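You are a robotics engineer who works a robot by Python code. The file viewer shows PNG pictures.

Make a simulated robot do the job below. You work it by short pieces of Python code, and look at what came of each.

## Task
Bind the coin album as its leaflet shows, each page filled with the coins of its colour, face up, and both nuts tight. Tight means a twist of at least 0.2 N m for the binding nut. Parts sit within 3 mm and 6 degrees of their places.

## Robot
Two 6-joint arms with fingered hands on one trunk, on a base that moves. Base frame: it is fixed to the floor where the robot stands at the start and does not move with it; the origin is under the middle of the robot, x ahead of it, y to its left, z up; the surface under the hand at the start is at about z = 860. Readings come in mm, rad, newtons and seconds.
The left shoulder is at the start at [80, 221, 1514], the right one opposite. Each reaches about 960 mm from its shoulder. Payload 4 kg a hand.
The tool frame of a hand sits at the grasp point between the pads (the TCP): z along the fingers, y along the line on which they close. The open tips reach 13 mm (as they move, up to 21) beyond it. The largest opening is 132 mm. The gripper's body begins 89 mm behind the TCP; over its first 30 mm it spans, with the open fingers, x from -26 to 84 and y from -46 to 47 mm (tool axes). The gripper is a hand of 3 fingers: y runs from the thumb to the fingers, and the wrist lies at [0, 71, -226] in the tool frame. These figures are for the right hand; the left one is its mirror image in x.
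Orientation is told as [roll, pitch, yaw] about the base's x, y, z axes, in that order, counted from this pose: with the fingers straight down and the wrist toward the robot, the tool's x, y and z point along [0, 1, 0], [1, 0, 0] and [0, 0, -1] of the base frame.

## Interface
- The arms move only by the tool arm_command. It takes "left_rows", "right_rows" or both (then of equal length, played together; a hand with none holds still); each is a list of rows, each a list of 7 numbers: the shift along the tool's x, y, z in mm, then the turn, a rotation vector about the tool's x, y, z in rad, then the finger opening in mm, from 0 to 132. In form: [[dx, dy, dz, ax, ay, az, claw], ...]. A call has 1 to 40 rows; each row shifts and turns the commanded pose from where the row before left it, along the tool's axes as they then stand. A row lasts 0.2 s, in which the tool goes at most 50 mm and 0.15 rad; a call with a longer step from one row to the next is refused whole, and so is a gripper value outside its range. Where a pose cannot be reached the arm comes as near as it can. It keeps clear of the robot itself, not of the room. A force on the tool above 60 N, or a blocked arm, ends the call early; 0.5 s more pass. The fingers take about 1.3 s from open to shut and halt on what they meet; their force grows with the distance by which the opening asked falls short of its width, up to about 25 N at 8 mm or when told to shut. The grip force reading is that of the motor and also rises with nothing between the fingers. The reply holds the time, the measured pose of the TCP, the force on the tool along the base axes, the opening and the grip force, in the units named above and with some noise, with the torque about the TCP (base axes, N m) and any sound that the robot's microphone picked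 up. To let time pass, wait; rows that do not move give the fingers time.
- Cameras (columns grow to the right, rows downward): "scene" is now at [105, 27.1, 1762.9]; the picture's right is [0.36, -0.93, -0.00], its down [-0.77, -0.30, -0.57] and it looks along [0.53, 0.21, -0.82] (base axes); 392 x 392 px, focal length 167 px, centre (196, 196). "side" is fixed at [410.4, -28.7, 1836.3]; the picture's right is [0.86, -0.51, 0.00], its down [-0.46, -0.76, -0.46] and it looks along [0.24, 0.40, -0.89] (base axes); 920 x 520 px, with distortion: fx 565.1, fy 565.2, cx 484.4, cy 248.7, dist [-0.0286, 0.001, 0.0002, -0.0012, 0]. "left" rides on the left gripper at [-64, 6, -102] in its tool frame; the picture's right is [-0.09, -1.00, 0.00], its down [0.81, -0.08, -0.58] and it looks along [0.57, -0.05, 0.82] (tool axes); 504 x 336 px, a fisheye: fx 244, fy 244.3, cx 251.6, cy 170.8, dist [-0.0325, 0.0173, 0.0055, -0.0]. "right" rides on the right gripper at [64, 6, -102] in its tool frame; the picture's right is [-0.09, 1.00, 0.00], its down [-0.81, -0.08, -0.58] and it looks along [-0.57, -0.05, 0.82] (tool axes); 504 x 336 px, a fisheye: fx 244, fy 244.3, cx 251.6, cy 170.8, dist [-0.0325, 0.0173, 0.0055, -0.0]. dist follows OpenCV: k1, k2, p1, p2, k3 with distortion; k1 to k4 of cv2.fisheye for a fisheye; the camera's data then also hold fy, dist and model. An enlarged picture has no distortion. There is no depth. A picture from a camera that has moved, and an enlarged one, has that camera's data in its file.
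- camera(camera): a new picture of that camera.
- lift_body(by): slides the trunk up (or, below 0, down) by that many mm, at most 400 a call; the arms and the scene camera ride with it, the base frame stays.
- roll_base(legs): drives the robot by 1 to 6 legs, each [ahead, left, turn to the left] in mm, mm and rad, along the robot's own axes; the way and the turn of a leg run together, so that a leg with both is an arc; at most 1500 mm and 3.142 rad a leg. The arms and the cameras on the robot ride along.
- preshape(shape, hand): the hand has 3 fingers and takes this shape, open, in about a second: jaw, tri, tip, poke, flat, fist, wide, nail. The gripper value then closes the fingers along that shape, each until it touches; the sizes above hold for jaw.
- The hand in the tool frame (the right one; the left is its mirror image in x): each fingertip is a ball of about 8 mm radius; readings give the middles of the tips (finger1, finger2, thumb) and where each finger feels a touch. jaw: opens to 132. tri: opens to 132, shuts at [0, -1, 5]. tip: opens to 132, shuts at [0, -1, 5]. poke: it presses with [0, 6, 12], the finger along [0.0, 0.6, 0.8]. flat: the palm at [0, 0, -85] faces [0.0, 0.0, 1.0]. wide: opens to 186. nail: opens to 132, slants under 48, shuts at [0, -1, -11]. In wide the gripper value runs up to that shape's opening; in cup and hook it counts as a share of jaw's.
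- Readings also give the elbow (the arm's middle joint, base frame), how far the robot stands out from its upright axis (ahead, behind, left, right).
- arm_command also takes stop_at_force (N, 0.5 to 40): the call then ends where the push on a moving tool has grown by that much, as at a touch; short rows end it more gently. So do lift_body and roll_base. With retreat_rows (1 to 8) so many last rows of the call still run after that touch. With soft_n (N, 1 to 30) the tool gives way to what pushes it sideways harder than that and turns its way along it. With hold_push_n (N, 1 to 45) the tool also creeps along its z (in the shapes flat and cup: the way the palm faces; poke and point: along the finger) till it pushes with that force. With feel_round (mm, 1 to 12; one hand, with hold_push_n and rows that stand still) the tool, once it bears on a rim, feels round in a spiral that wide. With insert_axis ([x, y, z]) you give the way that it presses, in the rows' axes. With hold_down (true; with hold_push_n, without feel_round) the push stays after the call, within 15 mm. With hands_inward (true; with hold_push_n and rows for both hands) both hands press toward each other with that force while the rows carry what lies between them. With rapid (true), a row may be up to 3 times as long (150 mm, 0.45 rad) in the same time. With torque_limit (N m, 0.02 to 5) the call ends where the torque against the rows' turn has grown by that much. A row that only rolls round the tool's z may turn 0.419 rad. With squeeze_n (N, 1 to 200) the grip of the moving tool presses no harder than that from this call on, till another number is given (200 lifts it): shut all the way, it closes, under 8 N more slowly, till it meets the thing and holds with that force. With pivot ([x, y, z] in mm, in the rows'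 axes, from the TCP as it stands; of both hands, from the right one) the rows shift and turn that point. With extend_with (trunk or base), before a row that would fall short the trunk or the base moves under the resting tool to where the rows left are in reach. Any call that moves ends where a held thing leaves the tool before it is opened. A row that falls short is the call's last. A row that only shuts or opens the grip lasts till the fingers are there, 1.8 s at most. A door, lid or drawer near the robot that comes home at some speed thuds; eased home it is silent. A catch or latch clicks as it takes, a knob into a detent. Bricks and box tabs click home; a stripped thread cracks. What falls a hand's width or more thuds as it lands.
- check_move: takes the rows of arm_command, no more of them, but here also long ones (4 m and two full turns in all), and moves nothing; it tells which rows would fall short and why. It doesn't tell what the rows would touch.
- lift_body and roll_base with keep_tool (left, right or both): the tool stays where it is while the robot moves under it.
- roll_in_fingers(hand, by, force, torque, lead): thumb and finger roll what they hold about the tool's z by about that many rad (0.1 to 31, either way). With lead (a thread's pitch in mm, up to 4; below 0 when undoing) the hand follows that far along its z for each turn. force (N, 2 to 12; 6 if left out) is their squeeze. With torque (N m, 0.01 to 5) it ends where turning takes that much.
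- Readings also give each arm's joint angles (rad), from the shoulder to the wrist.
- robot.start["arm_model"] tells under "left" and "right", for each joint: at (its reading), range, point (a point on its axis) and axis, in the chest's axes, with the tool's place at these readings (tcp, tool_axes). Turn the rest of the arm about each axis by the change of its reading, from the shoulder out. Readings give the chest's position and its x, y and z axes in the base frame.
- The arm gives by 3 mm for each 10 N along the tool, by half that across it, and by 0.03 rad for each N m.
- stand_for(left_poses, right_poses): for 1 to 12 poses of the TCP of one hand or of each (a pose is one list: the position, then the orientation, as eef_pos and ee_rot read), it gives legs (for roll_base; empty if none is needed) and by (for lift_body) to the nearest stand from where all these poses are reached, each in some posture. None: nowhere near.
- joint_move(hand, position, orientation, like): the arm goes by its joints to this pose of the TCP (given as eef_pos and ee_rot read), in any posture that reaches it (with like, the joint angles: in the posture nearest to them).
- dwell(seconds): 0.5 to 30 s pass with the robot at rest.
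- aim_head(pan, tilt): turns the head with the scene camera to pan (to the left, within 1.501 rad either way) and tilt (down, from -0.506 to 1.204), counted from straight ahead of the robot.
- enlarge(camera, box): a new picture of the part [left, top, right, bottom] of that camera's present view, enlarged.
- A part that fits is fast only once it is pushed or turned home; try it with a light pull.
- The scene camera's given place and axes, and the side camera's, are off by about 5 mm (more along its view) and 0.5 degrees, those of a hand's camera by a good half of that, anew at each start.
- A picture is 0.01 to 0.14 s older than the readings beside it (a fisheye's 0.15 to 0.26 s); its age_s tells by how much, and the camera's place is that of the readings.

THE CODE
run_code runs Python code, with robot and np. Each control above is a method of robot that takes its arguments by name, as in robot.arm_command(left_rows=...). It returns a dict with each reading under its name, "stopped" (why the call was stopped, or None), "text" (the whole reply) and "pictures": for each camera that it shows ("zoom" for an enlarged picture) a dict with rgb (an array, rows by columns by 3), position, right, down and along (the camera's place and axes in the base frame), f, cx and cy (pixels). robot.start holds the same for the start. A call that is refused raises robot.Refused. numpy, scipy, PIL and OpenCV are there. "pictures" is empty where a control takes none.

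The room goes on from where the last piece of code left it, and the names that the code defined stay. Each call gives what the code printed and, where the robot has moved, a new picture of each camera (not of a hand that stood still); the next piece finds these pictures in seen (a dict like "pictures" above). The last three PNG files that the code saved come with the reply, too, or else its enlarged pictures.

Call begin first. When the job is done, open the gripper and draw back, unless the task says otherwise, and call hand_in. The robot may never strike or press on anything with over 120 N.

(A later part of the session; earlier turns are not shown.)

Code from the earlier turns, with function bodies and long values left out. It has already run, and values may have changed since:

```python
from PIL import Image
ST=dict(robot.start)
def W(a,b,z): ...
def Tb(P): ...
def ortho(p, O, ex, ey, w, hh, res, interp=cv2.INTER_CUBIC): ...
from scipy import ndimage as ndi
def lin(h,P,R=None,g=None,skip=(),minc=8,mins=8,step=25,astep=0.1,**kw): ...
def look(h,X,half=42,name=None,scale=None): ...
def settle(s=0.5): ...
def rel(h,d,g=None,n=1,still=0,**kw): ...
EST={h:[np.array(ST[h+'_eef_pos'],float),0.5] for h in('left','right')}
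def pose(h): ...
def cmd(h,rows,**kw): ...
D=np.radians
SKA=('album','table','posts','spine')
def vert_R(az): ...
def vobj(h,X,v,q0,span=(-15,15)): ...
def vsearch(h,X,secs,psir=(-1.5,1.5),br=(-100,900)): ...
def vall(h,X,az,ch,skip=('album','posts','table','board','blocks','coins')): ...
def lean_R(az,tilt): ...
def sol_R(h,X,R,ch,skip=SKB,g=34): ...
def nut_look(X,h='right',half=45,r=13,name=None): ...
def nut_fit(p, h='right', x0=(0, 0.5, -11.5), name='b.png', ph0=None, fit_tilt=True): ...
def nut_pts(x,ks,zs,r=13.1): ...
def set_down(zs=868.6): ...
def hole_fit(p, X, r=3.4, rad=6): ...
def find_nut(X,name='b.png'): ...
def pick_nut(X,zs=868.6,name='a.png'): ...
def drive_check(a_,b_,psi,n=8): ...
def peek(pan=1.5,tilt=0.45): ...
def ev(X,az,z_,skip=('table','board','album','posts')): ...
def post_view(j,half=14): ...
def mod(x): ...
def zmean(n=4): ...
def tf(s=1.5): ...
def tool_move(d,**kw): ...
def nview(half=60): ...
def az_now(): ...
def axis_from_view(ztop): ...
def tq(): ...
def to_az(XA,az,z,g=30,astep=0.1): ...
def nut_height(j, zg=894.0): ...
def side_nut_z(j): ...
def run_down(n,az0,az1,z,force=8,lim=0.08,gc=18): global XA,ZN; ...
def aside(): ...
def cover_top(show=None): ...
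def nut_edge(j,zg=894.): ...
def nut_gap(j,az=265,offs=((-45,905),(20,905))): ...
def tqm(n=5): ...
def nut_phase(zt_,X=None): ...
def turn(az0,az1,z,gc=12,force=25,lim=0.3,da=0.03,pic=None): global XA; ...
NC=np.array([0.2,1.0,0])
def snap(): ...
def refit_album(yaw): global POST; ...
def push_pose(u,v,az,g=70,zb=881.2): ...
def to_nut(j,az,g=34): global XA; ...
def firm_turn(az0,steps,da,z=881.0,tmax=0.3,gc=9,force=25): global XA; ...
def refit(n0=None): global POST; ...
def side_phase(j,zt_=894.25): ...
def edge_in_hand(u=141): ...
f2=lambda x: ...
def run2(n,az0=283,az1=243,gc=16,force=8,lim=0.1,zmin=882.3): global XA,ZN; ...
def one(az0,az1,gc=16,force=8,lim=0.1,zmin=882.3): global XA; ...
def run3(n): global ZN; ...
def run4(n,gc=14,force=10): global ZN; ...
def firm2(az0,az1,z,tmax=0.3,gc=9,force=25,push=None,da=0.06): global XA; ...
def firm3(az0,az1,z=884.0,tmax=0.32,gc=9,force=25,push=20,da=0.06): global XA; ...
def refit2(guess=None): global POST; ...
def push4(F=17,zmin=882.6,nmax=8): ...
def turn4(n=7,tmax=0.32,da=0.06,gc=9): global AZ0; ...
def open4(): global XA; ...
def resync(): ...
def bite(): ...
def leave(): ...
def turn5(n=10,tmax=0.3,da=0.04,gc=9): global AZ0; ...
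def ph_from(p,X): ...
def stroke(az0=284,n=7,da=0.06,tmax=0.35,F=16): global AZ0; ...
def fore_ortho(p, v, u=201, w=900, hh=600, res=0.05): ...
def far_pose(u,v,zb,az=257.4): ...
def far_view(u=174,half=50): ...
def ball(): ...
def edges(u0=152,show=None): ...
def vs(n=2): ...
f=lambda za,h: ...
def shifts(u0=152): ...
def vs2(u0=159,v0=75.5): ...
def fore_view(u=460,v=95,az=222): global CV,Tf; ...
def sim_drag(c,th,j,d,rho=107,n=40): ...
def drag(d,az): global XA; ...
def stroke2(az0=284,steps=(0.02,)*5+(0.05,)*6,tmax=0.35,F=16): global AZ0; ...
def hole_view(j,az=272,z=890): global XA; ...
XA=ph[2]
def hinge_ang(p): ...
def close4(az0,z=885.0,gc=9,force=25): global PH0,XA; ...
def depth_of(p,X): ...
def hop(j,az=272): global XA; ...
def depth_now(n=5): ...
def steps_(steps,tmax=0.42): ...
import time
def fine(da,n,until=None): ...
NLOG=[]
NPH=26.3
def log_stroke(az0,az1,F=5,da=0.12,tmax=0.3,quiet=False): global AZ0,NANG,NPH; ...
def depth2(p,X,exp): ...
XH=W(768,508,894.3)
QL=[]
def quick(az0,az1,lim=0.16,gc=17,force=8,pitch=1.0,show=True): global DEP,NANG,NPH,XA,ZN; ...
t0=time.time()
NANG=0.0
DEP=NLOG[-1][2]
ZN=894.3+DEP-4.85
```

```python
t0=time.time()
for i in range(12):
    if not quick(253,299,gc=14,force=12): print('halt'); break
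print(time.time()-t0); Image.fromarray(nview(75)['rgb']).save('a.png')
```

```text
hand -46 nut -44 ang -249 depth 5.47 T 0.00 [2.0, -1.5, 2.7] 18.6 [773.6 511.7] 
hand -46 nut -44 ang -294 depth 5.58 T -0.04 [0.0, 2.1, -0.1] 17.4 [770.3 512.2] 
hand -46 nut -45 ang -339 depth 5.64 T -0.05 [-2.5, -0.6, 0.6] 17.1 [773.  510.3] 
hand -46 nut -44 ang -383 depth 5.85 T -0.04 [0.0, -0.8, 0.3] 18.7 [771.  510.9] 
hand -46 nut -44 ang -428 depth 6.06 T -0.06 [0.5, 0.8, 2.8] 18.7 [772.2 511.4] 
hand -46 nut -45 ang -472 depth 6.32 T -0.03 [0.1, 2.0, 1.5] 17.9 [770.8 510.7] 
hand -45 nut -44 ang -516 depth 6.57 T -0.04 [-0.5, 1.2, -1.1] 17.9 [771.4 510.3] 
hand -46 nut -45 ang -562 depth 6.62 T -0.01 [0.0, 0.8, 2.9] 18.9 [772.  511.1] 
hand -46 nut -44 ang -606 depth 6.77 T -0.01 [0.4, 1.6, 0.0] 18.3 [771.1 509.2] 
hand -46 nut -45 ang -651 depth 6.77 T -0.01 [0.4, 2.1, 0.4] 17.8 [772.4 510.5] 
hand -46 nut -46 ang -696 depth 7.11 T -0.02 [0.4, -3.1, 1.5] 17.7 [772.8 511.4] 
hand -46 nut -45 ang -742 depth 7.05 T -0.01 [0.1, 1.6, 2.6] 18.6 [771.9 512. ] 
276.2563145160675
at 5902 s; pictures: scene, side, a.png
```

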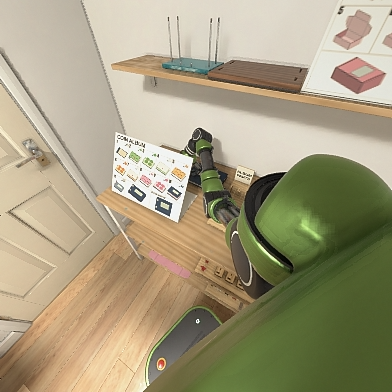

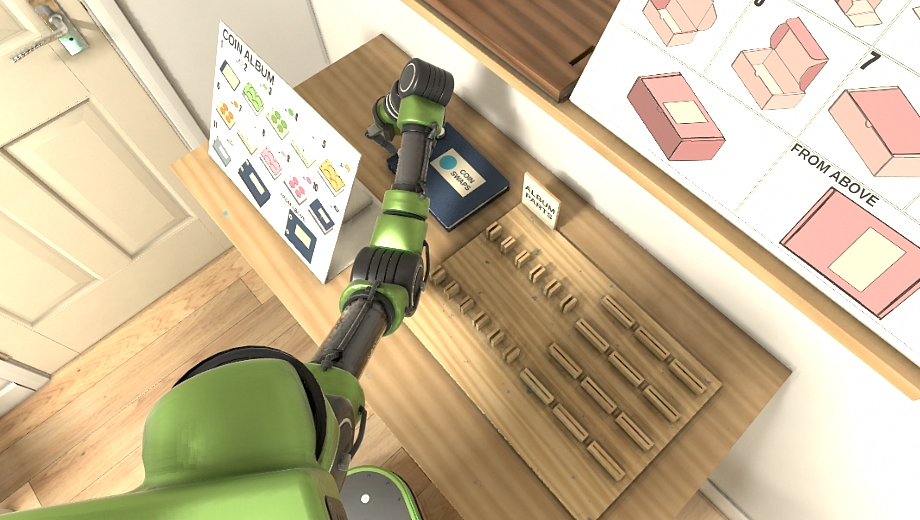

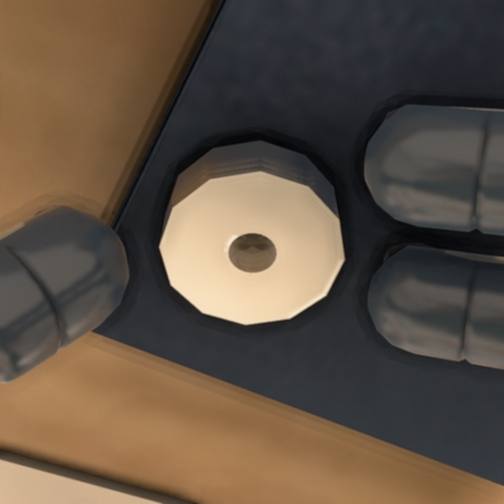

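```python
def steep(dx=-24,az=280,show='a.png'):
    P,R=pose('right'); rel('right',[0,0,ZN+9-P[2]],n=3); settle(); resync(); R=vert_R(az)
    lin('right',np.array([*XA[:2],ZN+9])-R@NC+R[:,0]*dx,R,34,skip=SKA,step=8,minc=12); settle(); resync(); ims=[]; ts=[]
    for k in range(3):
        settle(); p=look('right',np.array([*XA[:2],ZN]),42); Y,s=hole_fit(p,np.array([*XA[:2],ZN]),rad=4); C=np.array(p['position'])-Y; e=C*[1,1,0]/np.linalg.norm(C[:2]); ts.append(np.linalg.norm(C[:2])/C[2])
        ims.append(ortho(p,Y,np.cross(e,[0,0,1.]),-e,600,600,0.015).astype(float))
    im=np.mean(ims,0); t=np.mean(ts); g=np.log(im[:,280:320].mean((1,2))+8); d=ndi.gaussian_filter1d(g,4,order=1); y=(np.arange(600)-300)*0.015
    from scipy.signal import find_peaks
    k,_=find_peaks(-d,height=0.002); pk=lambda sg,lo,hi:(lambda q:y[q][(sg*d[q]).argmax()])((y>lo)&(y<hi)); c=(pk(-1,-3.8,-3.0)+pk(1,3.0,3.8))/2
    print('tan %.3f'%t,[(round((2.3-(y[i]-c))/t,2),int(-d[i]*1000)) for i in k if abs(y[i])<3])
    Image.fromarray(np.clip((im/np.percentile(im[150:450,150:450],99))**0.9*230,0,255).astype(np.uint8)).save(show)
    lin('right',np.array([*XA[:2],ZN+9])-R@NC,R,34,skip=SKA,step=8,minc=12); settle(); resync()
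print(DEP,ZN,NANG); steep()
```

```text
7.090168773993097 896.5401687739931 -741.6999999999999
tan 0.346 [(np.float64(7.33), 18), (np.float64(6.29), 8), (np.float64(5.2), 6)]
at 5916 s; pictures: scene, right, side, a.png
```

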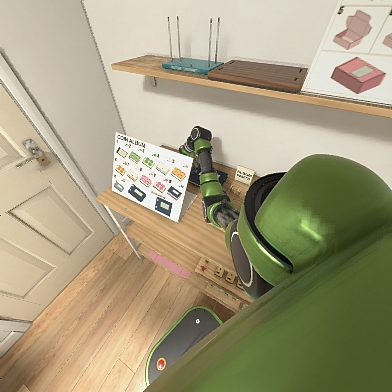

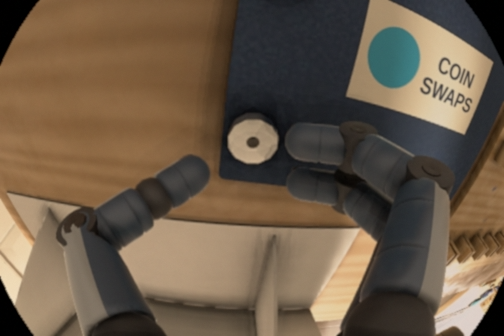

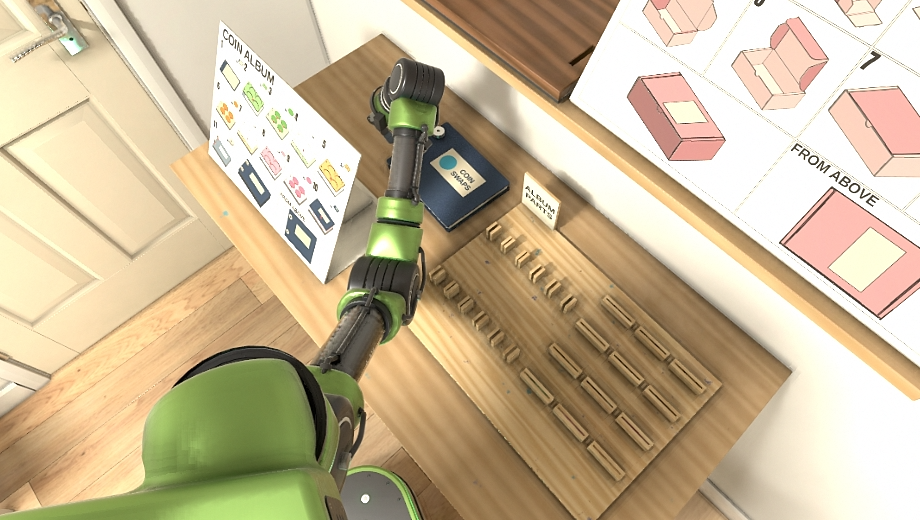

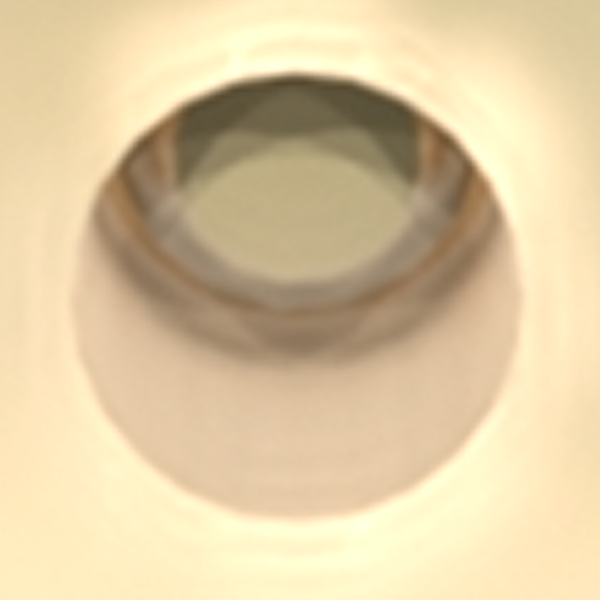

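```python
depth2=lambda p,X,exp: np.nan
DEP=4.93+(-50-NANG)/360; ZN=894.3+DEP-4.85; t0=time.time()
for i in range(12):
    if not quick(253,299,gc=14,force=12): print('halt'); break
print(DEP,ZN,NANG); steep(); print(time.time()-t0)
```

```text
hand -46 nut -45 ang -786 depth nan T -0.02 [1.3, -1.9, 0.3] 18.2 [771.8 511.5] 
hand -46 nut -45 ang -831 depth nan T 0.02 [-0.4, 1.8, 1.9] 17.0 [772.2 510.9] 
hand -46 nut -46 ang -877 depth nan T -0.03 [-2.4, -0.4, -0.1] 19.2 [772.1 510.9] 
hand -46 nut -45 ang -922 depth nan T -0.01 [1.1, -0.7, -1.0] 18.2 [770.2 511. ] 
hand -46 nut -45 ang -967 depth nan T -0.05 [-2.9, 0.0, -0.7] 19.0 [772.5 510.3] 
hand -46 nut -45 ang -1012 depth nan T -0.06 [1.1, -1.6, 0.9] 18.0 [772.8 510.1] 
hand -46 nut -46 ang -1058 depth nan T -0.01 [-0.8, -0.7, 0.6] 18.3 [771.9 510.3] 
hand -46 nut -45 ang -1102 depth nan T 0.01 [-1.3, 0.3, -0.4] 18.2 [773.4 510.1] 
hand -46 nut -45 ang -1147 depth nan T -0.00 [0.8, 0.6, 0.6] 18.9 [772.8 509. ] 
hand -46 nut -45 ang -1192 depth nan T 0.00 [1.2, -0.4, -0.1] 18.4 [770.9 509.3] 
hand -46 nut -45 ang -1237 depth nan T -0.04 [1.3, 0.0, 3.1] 18.7 [770.2 508.6] 
hand -46 nut -45 ang -1282 depth nan T -0.01 [-0.8, -3.4, 3.6] 16.9 [770.5 509.8] 
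8.363388888888888 897.8133888888888 -1281.8000000000002
tan 0.318 [(np.float64(8.82), 20), (np.float64(7.31), 13)]
297.3345854282379
at 6093 s; pictures: scene, side, a.png
```

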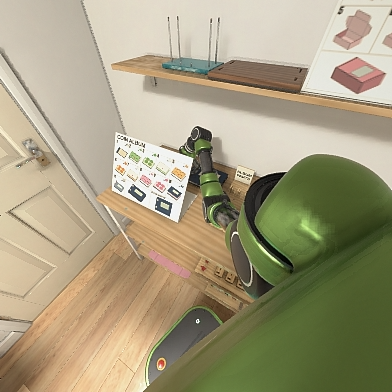

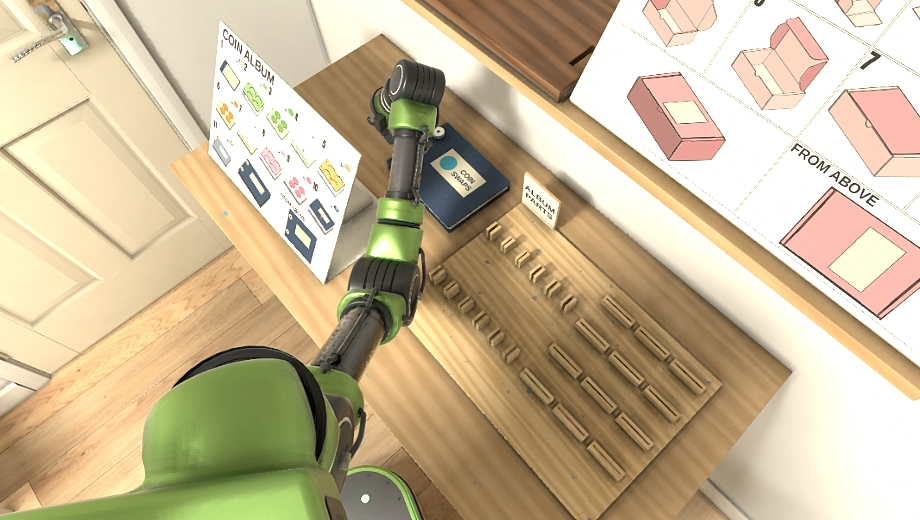

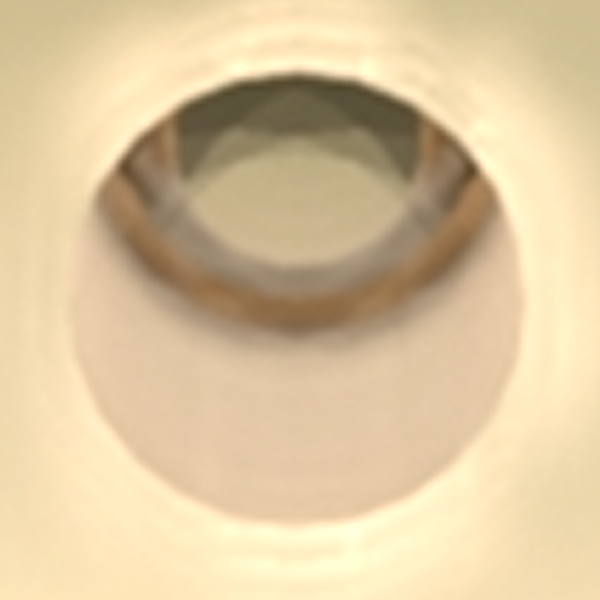

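```python
for s_ in range(2):
    ok=True
    for i in range(3):
        if not quick(253,299,gc=14,force=10): print('halt'); ok=False; break
    print('expected',round(8.82+(-1282-NANG)/360,2)); steep(show='a.png' if s_==0 else 'b.png')
    if not ok: break
```

```text
hand -46 nut -45 ang -1327 depth nan T -0.04 [-0.7, 0.9, 0.9] 17.8 [771.  508.8] 
hand -46 nut -45 ang -1371 depth nan T -0.02 [0.1, -1.9, 1.1] 18.0 [772.1 507.7] 
hand -46 nut -44 ang -1415 depth nan T -0.04 [0.8, 0.7, 2.5] 18.4 [771.6 508.8] 
expected 9.19
tan 0.336 [(np.float64(9.09), 22), (np.float64(7.39), 11)]
hand -46 nut -44 ang -1459 depth nan T -0.05 [0.4, 0.5, 1.2] 18.5 [771.7 509.2] 
hand -46 nut -47 ang -1506 depth nan T -0.01 [0.0, 0.0, -0.4] 17.9 [770.6 509.1] 
hand -46 nut -50 ang -1556 depth nan T -0.05 [-0.4, 0.8, -0.2] 18.5 [771.7 508.1] 
expected 9.58
tan 0.325 [(np.float64(8.97), 21), (np.float64(7.35), 8)]
at 6204 s; pictures: scene, side, a.png, b.png
```

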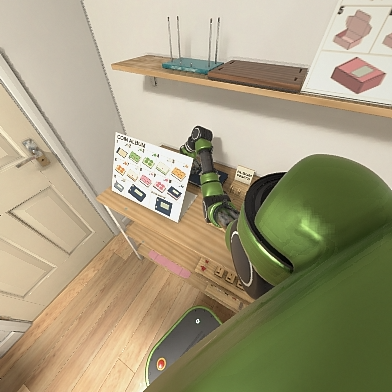

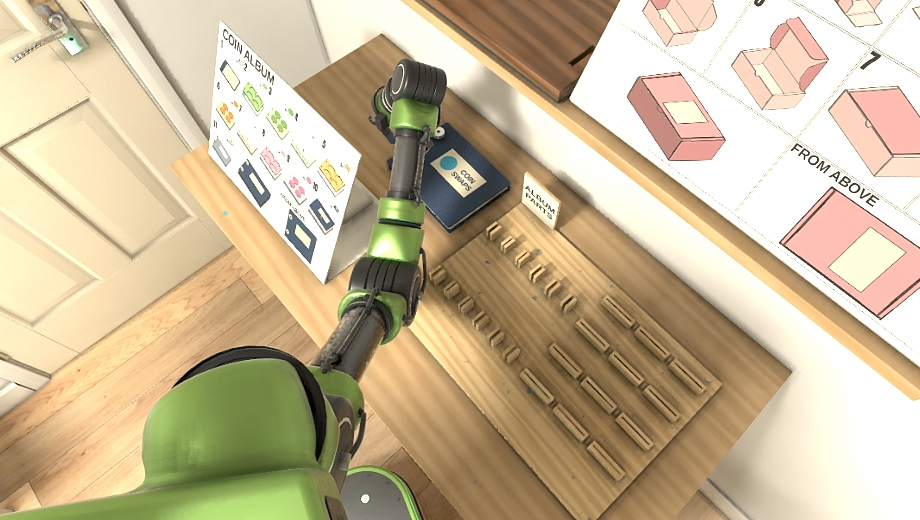

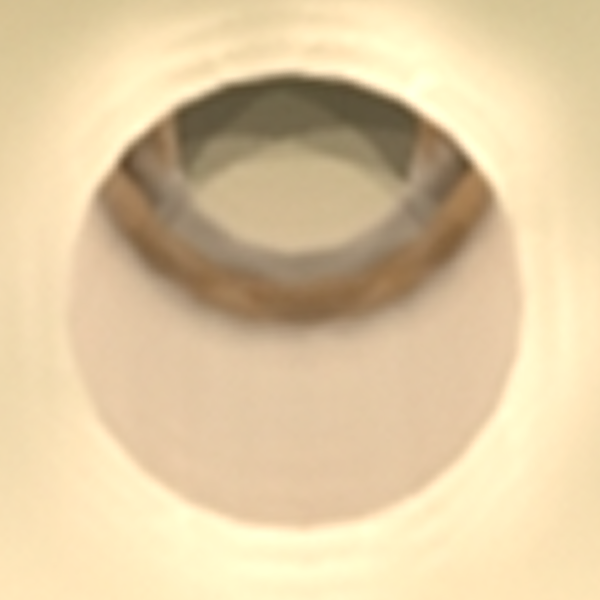

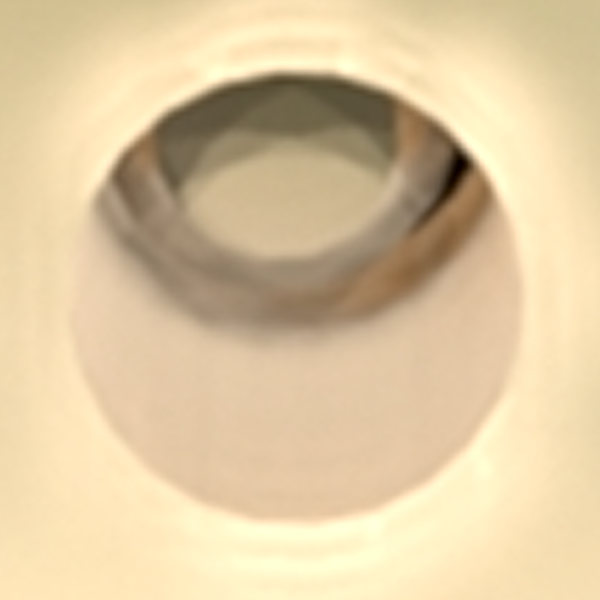

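```python
ZN=898.4; DEP=8.95
def engage(F=6,az0=290,turn=30):
    global XA,NANG,NPH
    z=ZN-11.0
    for k in range(4):
        to_az(XA,az0,z,g=34); settle(); resync(); ph=nut_phase(ZN,XA); P,R=pose('right'); e=ph[2]-(P+R@NC); XA=ph[2]
        if abs(P[2]-z)<1.2 and np.linalg.norm(e[:2])<1.0: break
    NANG+=(NPH-ph[0]+15)%30-15; NPH=ph[0]
    cmd('right',[[0,0,0,0,0,0,g] for g in(24,14,14)],squeeze_n=12); settle(); snap()
    for i in range(8):
        r=settle(1); Fz=r['right_mean force'][2]; print('  F',r['right_mean force'],r['right_eef_pos'][2])
        if Fz>F or r['right_eef_pos'][2]<883.5: break
        rel('right',[0,0,-0.8])
    a0=az_now(); k=int(np.ceil(D(turn)/0.05)); r=cmd('right',[[0,0,0.08/k,0,0,D(turn)/k,14]]*k,torque_limit=0.15,pivot=[*map(float,NC)]); snap(); a1=az_now()
    print([l for l in r['text'].split('\n') if 'sound' in l or 'hear' in l or 'click' in l])
    Fz=settle(1)['right_mean force'][2]
    if Fz>3: rel('right',[0,0,(Fz-2.5)*0.4]); settle()
    cmd('right',[[0,0,0,0,0,0,g] for g in(26,34,34)]); settle(); resync(); ph=nut_phase(ZN,XA); XA=ph[2]; h=a0-a1; d=h-5+(NPH-ph[0]-h+5+15)%30-15; NANG+=d; NPH=ph[0]; print('hand',h,'nut',d,NANG,Tb(XA).round(1))
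engage(); steep()
```

```text
w 19.3 g 8.5 y [18.7, 16.2, -17.1] z [-10.9, -11.2, -13.2] touch [-8.6, -10.2, -13.4] F [-0.4 -1.2 -0.3] Tz -0.0 az 290.3
  F [-0.53, 1.15, 0.21] 887.5
  F [-1.18, -0.53, 1.43] 887.3
  F [-2.29, -1.17, 1.55] 887.2
  F [-2.45, -1.22, 2.92] 887.1
  F [-0.68, -0.28, 4.63] 886.4
  F [-0.5, 0.13, 6.21] 886.2
w 19.5 g 12.2 y [17.1, 16.3, -18.3] z [-13.0, -11.8, -13.1] touch [-6.1, -5.9, -12.8] F [ 1.   1.6 -4.3] Tz -0.05 az 260.0
[]
hand 30.30000000000001 nut 31.700000000000003 -1524.1000000000004 [772.5 509.1 898.4]
tan 0.330 [(np.float64(9.23), 21), (np.float64(7.27), 10)]
at 6252 s; pictures: scene, side, a.png
```

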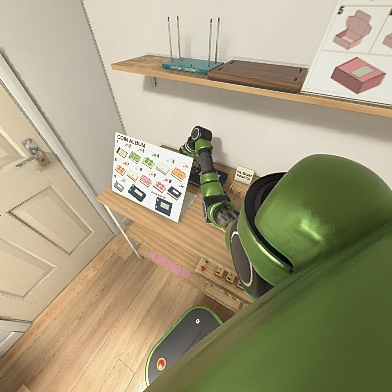

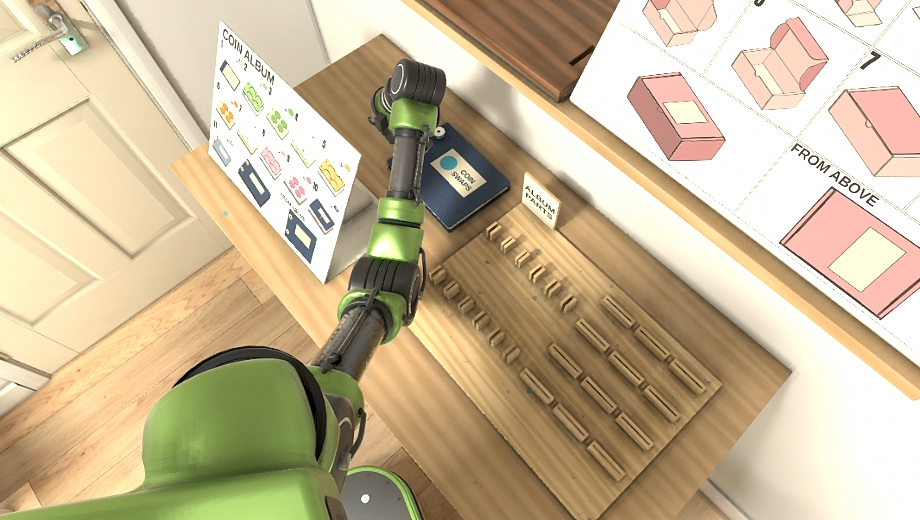

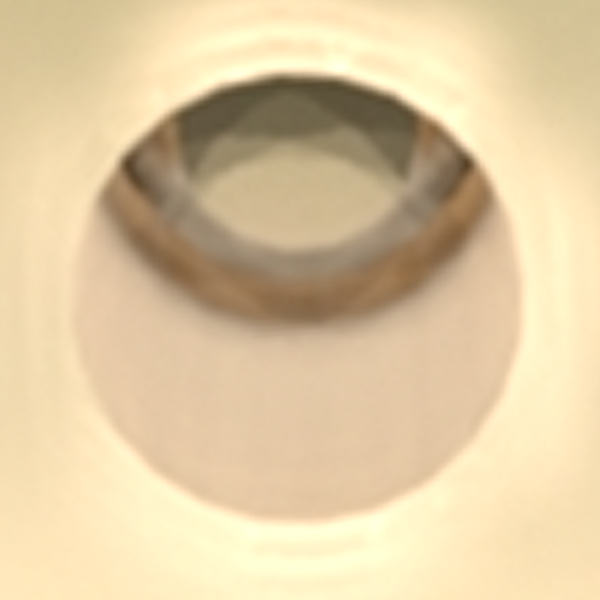

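```python
ZN=898.5; DEP=9.05; quick(253,299,gc=14,force=10); ZN=898.5; DEP=9.05
resync(); close4(262,ZN-9.3); print(bite())
if bite():
    push4(F=18,zmin=886,nmax=12); X=np.array([*XA[:2],ZN]); ph=ph_from(nview(60),X)[0]; NANG+=(NPH-ph+15)%30-15; NPH=ph; print('start',NANG,az_now())
    def bturn(deg,n):
        global NANG,NPH
        for i in range(n):
            r=cmd('right',[[0,0,0,0,0,D(deg)/n/3,9]]*3,torque_limit=0.25,pivot=[*map(float,NC)]); settle(); ph=ph_from(nview(60),X)[0]; NANG+=(NPH-ph+15)%30-15; NPH=ph
            print('  az',az_now(),'ang %.1f'%NANG,'T',-tq()[2],ST['right_mean force'],ST['right_eef_pos'][2],ST['right_width'],[l for l in r['text'].split('\n') if 'sound' in l or 'hear' in l])
            if r['stopped']: break
    bturn(max(-36,-1602-NANG),4)
Image.fromarray(nview(75)['rgb']).save('a.png')
```

```text
hand -46 nut -43 ang -1567 depth nan T 0.04 [-0.3, 0.0, -0.4] 18.5 [771.5 509.1] 
phase (4.0, 0.014) [771.4 509.5 898.5] TCP [771.2 511.1 889.8] 0
w 16.7 g 25.2 y [16.1, 15.7, -13.7] z [-10.9, -10.5, -15.2] touch [-4.5, -3.7, -6.3] F [ 0.2  2.4 -1.6] Tz 0.02 az 261.6
True
  Fz 1.8 z 892.4 w 16.7 [-4.6, -3.4, -5.7]
  Fz 3.0 z 892.4 w 16.7 [-3.8, -3.9, -6.3]
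  Fz 5.3 z 892.3 w 16.8 [-4.4, -3.8, -6.5]
  Fz 6.6 z 892.2 w 17.1 [-3.9, -3.4, -6.4]
  Fz 8.3 z 892.2 w 17.1 [-3.7, -3.7, -5.6]
  Fz 9.5 z 892.2 w 16.6 [-3.2, -3.3, -6.3]
  Fz 11.4 z 892.2 w 16.7 [-4.0, -4.3, -5.9]
  Fz 13.1 z 891.7 w 16.7 [-3.8, -4.1, -5.5]
  Fz 14.4 z 891.6 w 16.7 [-4.4, -3.8, -6.1]
  Fz 16.7 z 891.4 w 17.4 [-3.9, -3.9, -6.0]
  Fz 16.1 z 891.5 w 17.4 [-3.4, -3.9, -5.9]
  Fz 18.5 z 890.4 w 17.6 [-4.4, -4.2, -7.2]
start -1565.7000000000003 261.6
  az 270.7 ang -1574.6 T 0.0 [-1.19, -1.01, 19.55] 890.3 17.9 []
  az 279.8 ang -1583.4 T 0.04 [-0.32, -1.07, 17.88] 890.3 18.0 []
  az 288.5 ang -1592.0 T -0.02 [-0.61, -1.1, 18.26] 890.3 18.0 []
  az 297.6 ang -1601.1 T -0.0 [-0.35, -0.62, 18.11] 889.3 17.9 []
at 6322 s; pictures: scene, right, side, a.png
```

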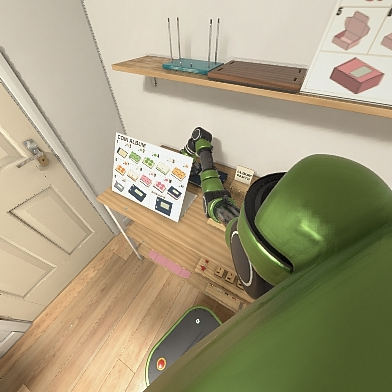

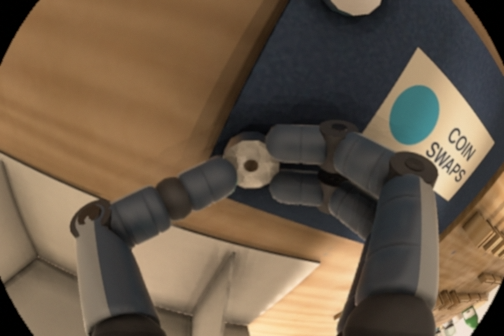

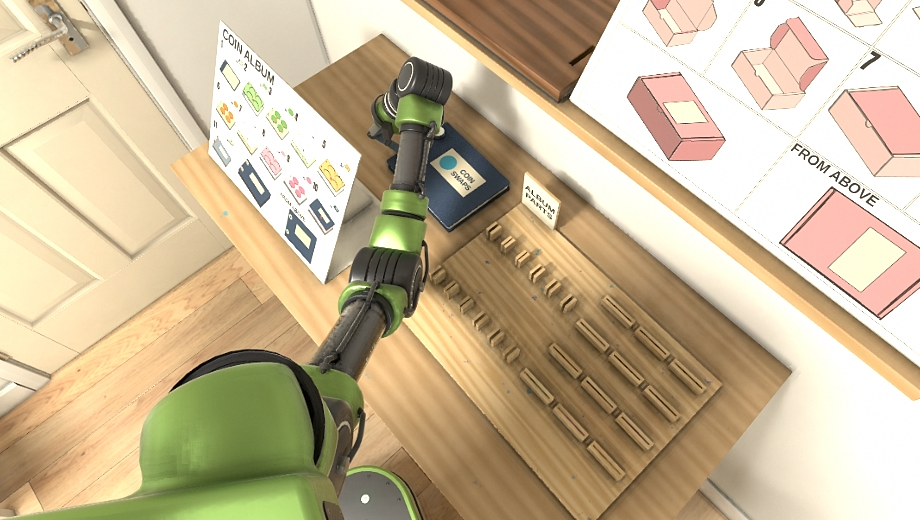

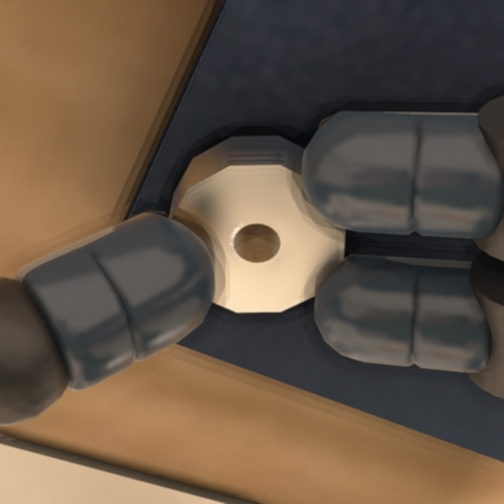

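```python
bturn(36,4); AZ0=az_now(); open4(); resync(); ph=nut_phase(ZN,XA); NANG+=(NPH-ph[0]+15)%30-15; NPH=ph[0]; print(NANG); steep()
```

```text
az 289.0 ang -1592.9 T 0.03 [0.06, -0.61, 18.0] 889.3 17.9 []
  az 279.7 ang -1583.5 T 0.06 [0.36, -1.96, 17.72] 889.2 17.9 []
  az 270.6 ang -1574.4 T 0.02 [-1.3, -0.57, 19.52] 889.3 17.9 []
  az 261.8 ang -1565.2 T 0.05 [0.26, -0.05, 18.05] 889.3 17.9 []
hand 0.0 nut 1.8 (2.2, 0.012) [772.2 511.7] z 888.6
-1565.4
tan 0.348 [(np.float64(9.19), 22), (np.float64(7.9), 7), (np.float64(7.34), 9)]
at 6353 s; pictures: scene, right, side, a.png
```

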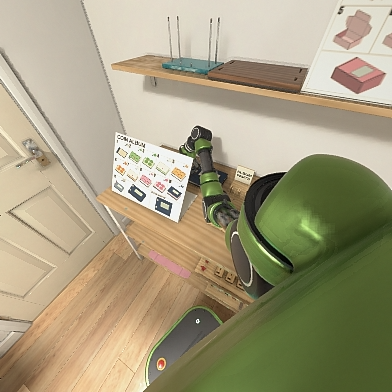

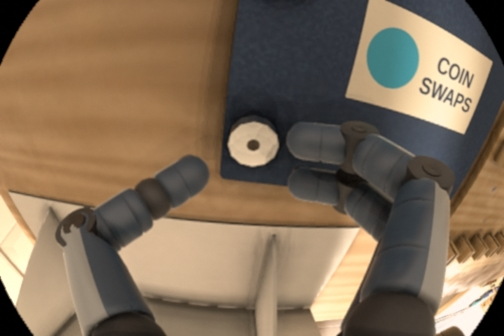

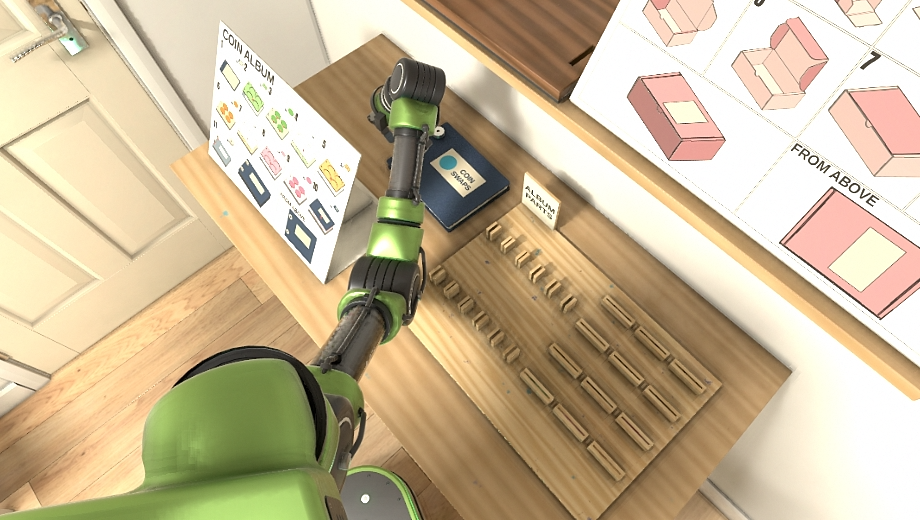

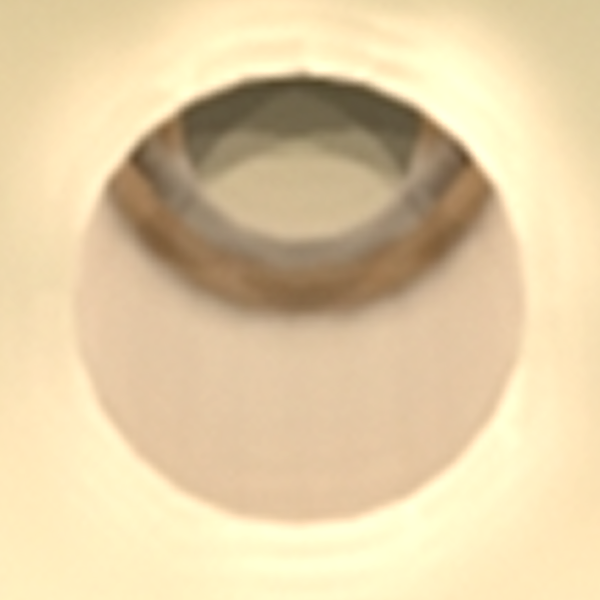

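```python
DEP=8.76; ZN=894.3+DEP-4.85; t0=time.time()
for i in range(14):
    if not quick(299,253,gc=14,force=11): print('halt'); break
print(DEP,ZN,NANG,'expected',round(9.19-(NANG+1565)/360,2)); steep(); print(time.time()-t0)
```

```text
hand 46 nut 46 ang -1519 depth nan T 0.05 [-0.6, -1.5, 0.2] 18.2 [772.2 511.6] 
hand 46 nut 44 ang -1475 depth nan T 0.02 [-1.0, 0.8, 1.6] 17.8 [772.2 510.2] 
hand 46 nut 44 ang -1431 depth nan T 0.01 [0.1, 0.8, 0.8] 18.5 [772.1 509.7] 
hand 46 nut 45 ang -1386 depth nan T 0.02 [-1.6, 0.0, 0.8] 18.7 [773.9 510.2] 
hand 46 nut 45 ang -1341 depth nan T 0.02 [1.3, 0.7, 1.5] 18.9 [772. 510.] 
hand 46 nut 45 ang -1297 depth nan T 0.02 [-0.1, 0.6, -0.4] 18.2 [772.7 509.8] 
hand 46 nut 44 ang -1253 depth nan T 0.04 [0.1, 0.7, -0.3] 18.7 [771.7 510.3] 
hand 46 nut 44 ang -1209 depth nan T 0.05 [0.5, 2.2, -0.4] 18.4 [772.4 508.9] 
hand 46 nut 45 ang -1164 depth nan T 0.06 [1.3, 0.2, 0.3] 19.1 [772.9 508.8] 
hand 46 nut 45 ang -1119 depth nan T 0.03 [1.8, 0.7, 0.4] 18.1 [771.7 509.6] 
hand 46 nut 44 ang -1074 depth nan T 0.01 [0.2, 0.8, -1.2] 19.0 [773.1 508. ] 
hand 46 nut 45 ang -1030 depth nan T 0.01 [0.6, 0.6, 0.1] 18.0 [773.  507.5] 
hand 46 nut 45 ang -984 depth nan T 0.01 [-1.7, -0.6, 2.5] 18.4 [772.8 507.4] 
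hand 46 nut 44 ang -939 depth nan T 0.01 [-0.6, 1.9, 0.1] 17.9 [773.  506.1] 
7.009720000000002 896.45972 -939.4000000000005 expected 7.45
tan 0.329 [(np.float64(7.67), 19), (np.float64(6.44), 14), (np.float64(5.26), 3)]
331.6025347709656
at 6551 s; pictures: scene, right, side, a.png
```

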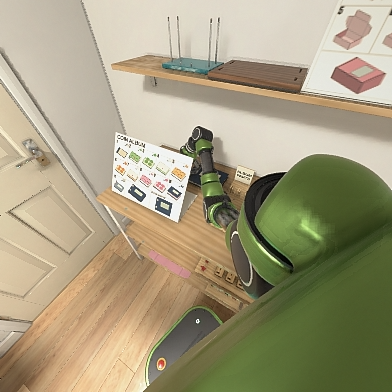

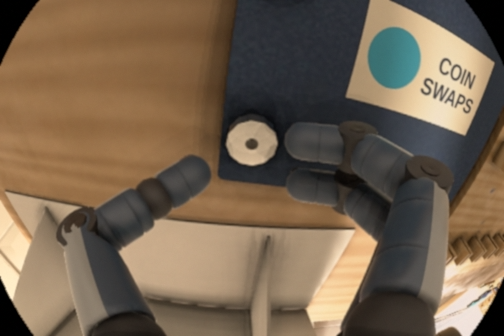

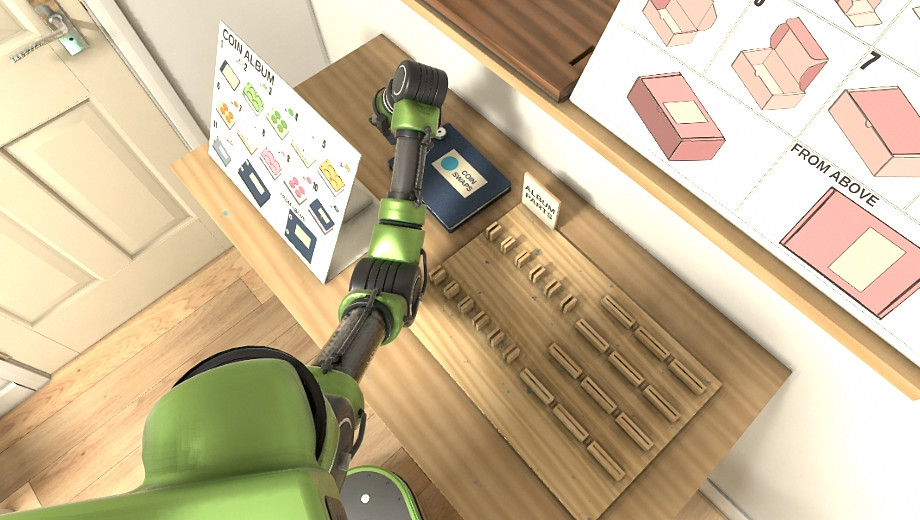

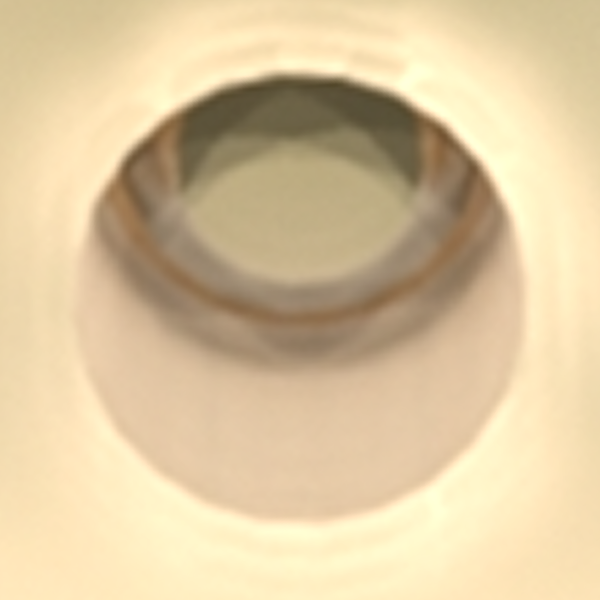

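```python
t0=time.time()
for i in range(14):
    if not quick(299,253,gc=14,force=11): print('halt'); break
print(DEP,ZN,NANG)
to_az(XA,272,889,g=35); settle(); resync(); p=nview(60); print([depth_of(nview(60),np.array([*XA[:2],ZN])) for k in range(2)]); Image.fromarray(nview(75)['rgb']).save('a.png')
```

```text
hand 46 nut 46 ang -893 depth nan T 0.07 [0.8, -1.6, -0.1] 18.3 [774.3 506. ] 
hand 46 nut 43 ang -850 depth nan T 0.04 [-0.4, 2.8, 0.0] 18.2 [772.4 507.2] 
hand 46 nut 46 ang -804 depth nan T 0.04 [1.8, -2.6, 3.0] 18.2 [774.8 507. ] 
hand 46 nut 45 ang -759 depth nan T 0.06 [-1.1, 2.6, 0.4] 18.1 [772.7 507.3] 
hand 46 nut 45 ang -714 depth nan T 0.02 [1.0, 3.0, -0.2] 18.8 [773.8 507.1] 
hand 46 nut 46 ang -668 depth nan T 0.08 [2.8, -2.3, -0.7] 19.0 [773.2 506.9] 
hand 46 nut 45 ang -623 depth nan T 0.02 [2.5, -1.0, 1.6] 17.9 [772.4 506.6] 
hand 46 nut 45 ang -578 depth nan T 0.00 [0.1, 1.8, 1.6] 18.6 [774.1 506.6] 
hand 46 nut 45 ang -532 depth nan T 0.00 [0.0, 0.9, 1.2] 18.7 [772.8 508.7] 
hand 46 nut 44 ang -488 depth nan T 0.03 [-0.2, 1.8, -0.3] 18.9 [773.6 507.3] 
hand 46 nut 45 ang -443 depth nan T 0.03 [-1.4, 0.4, 0.5] 18.3 [772.6 505.2] 
hand 46 nut 44 ang -399 depth nan T 0.05 [0.6, 0.9, -0.4] 18.1 [773.6 506.2] 
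hand 46 nut 47 ang -352 depth nan T 0.01 [0.8, -2.5, 2.0] 19.0 [773.7 507.6] 
hand 46 nut 46 ang -307 depth nan T 0.07 [1.1, 3.0, 2.9] 17.9 [773.7 507.4] 
5.238440000000002 894.6884399999999 -306.7000000000004
[(5.361, -1.162, 32.85, 6.66), (5.361, -1.162, 32.85, 6.65)]
at 6738 s; pictures: scene, right, side, a.png
```

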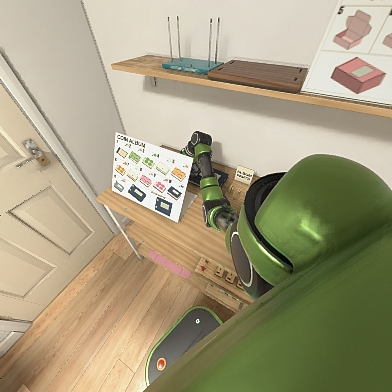

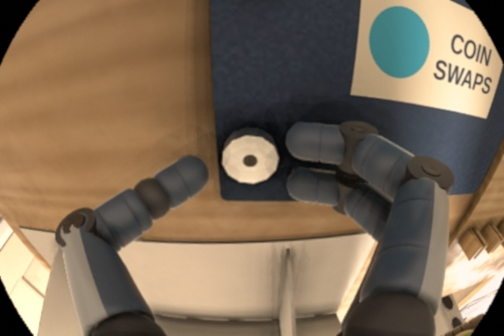

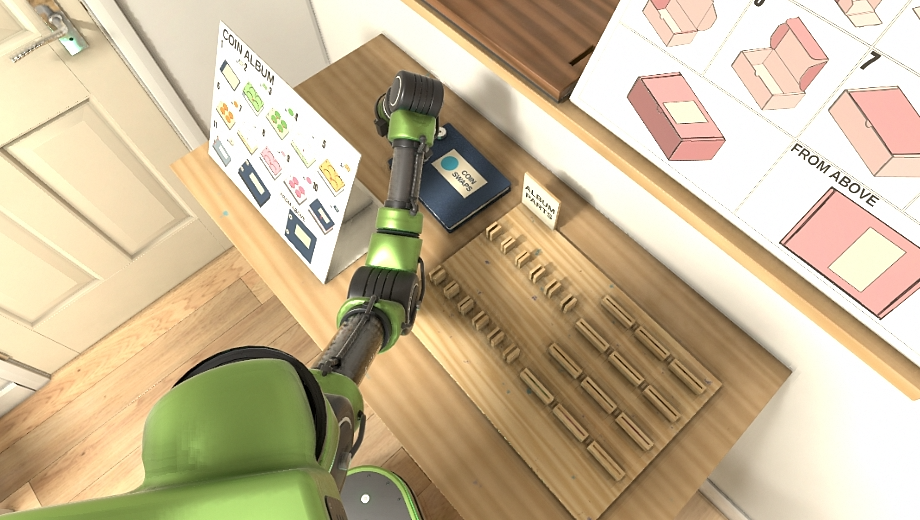

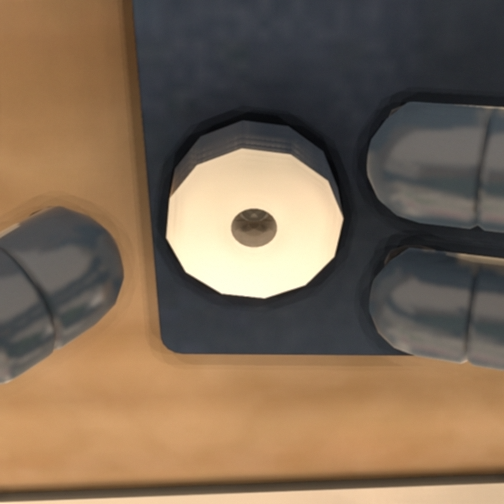

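```python
DEP=5.3; ZN=894.7
for i in range(3):
    if not quick(299,253,gc=14,force=11): print('halt'); break
ZN=894.3; XA[2]=ZN
for i in range(2):
    if not log_stroke(294,256,F=6,da=0.14): break
```

```text
hand 46 nut 44 ang -262 depth nan T 0.02 [1.9, -0.3, 1.7] 18.9 [773.7 507. ] 
hand 46 nut 44 ang -218 depth nan T 0.02 [-1.6, -0.8, 0.2] 18.1 [772.9 506.1] 
hand 46 nut 44 ang -174 depth nan T -0.01 [1.1, -1.1, -0.4] 19.0 [772.6 506.8] 
-167:0.04/0.01/5.03 -159:0.05/0.01/5.03 -152:0.03/0.01/4.99 -144:0.02/0.05/4.97 -136:0.05/-0.01/4.92 | free -136 [774.  508.6] edge -5.1
-128:0.08/0.05/4.95 -121:0.07/0.07/4.94 -114:0.11/0.09/4.91 -106:0.10/0.07/4.89 -99:0.13/0.10/4.88 | free -98 [771.3 510.8] edge -5.2
at 6875 s; pictures: scene, right, side, a.png
```

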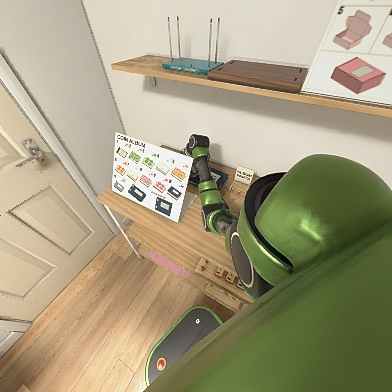

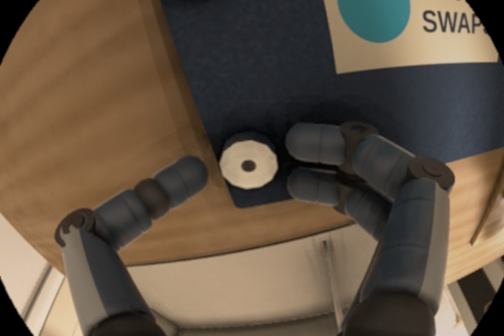

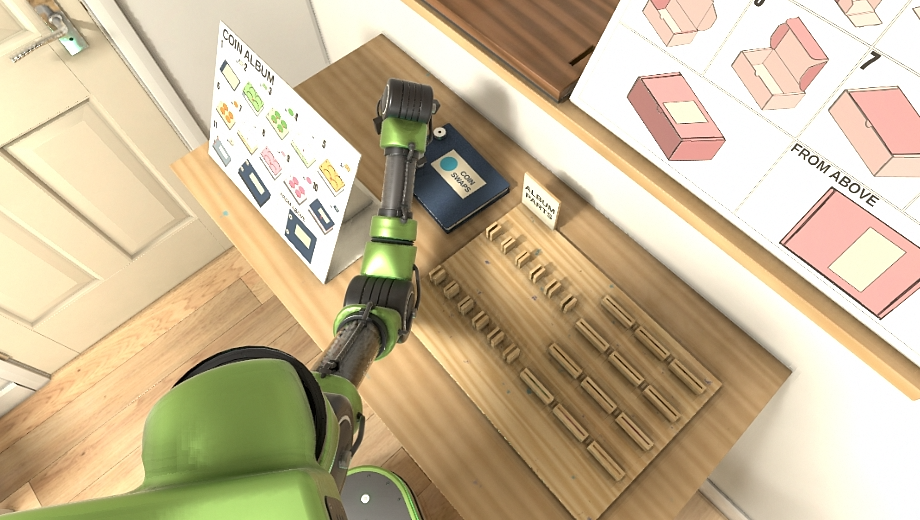

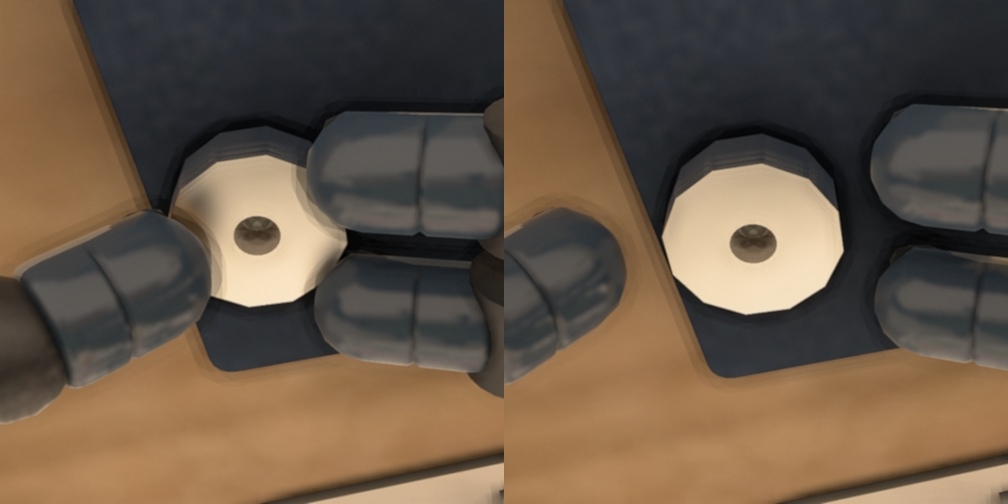

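```python
for i in range(2):
    if not log_stroke(288,258,F=13,da=0.08): break
```

```text
-97:0.12/0.11/4.87 -95:0.12/0.13/4.84 -90:0.14/0.15/4.86 -86:0.15/0.14/4.85 -82:0.19/0.19/4.82 -78:0.15/0.18/4.84 -74:0.16/0.15/4.88 | free -75 [770.5 509.5] edge -5.2
-71:0.19/0.20/4.80 -68:0.21/0.20/4.82 -63:0.18/0.12/4.82 -59:0.22/0.15/4.79 -55:0.20/0.12/4.81 -51:0.19/0.08/4.83 -48:0.20/0.13/4.82 | free -47 [774.8 508.1] edge -5.9
at 7003 s; pictures: scene, side, a.png
```

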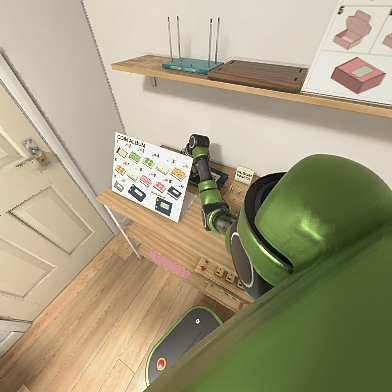

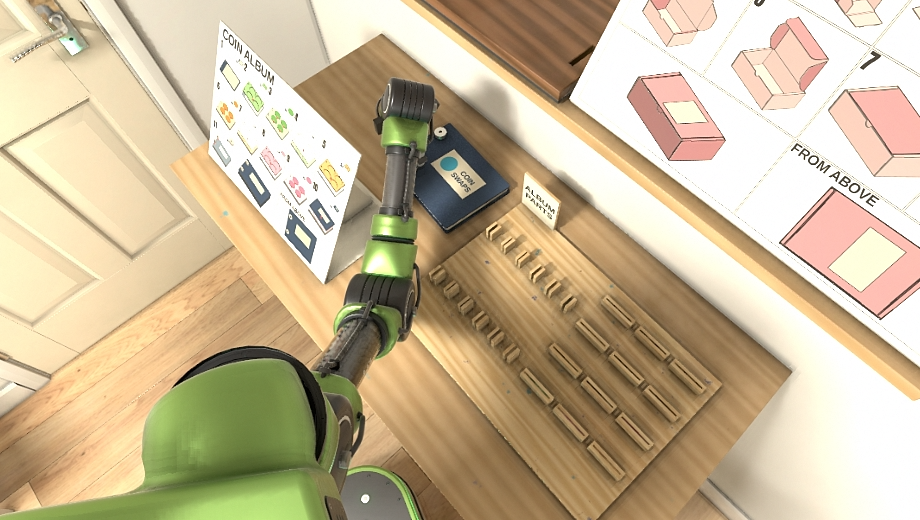

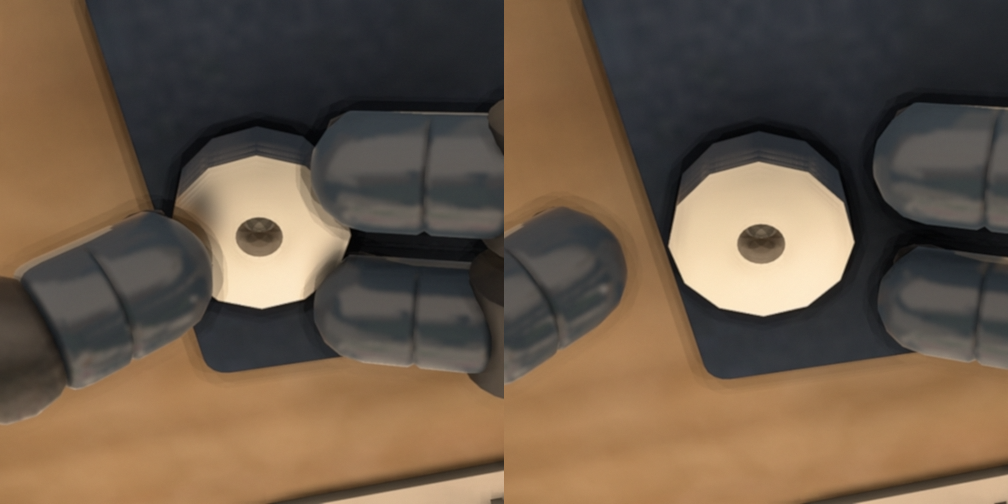

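```python
def best_az(lo=280):
    return lo+(NPH+7-lo)%30
for i in range(2):
    a=best_az(272); print(a)
    if not log_stroke(a,max(a-28,256),F=16,da=0.06,tmax=0.36): break
```

```text
291.0
-48:0.09/0.08/4.76 -47:0.14/0.12/4.76 -50:0.12/0.01/4.65 | free -52 [776.2 505. ] edge -6.1
at 7073 s; pictures: scene, right, side, a.png
```

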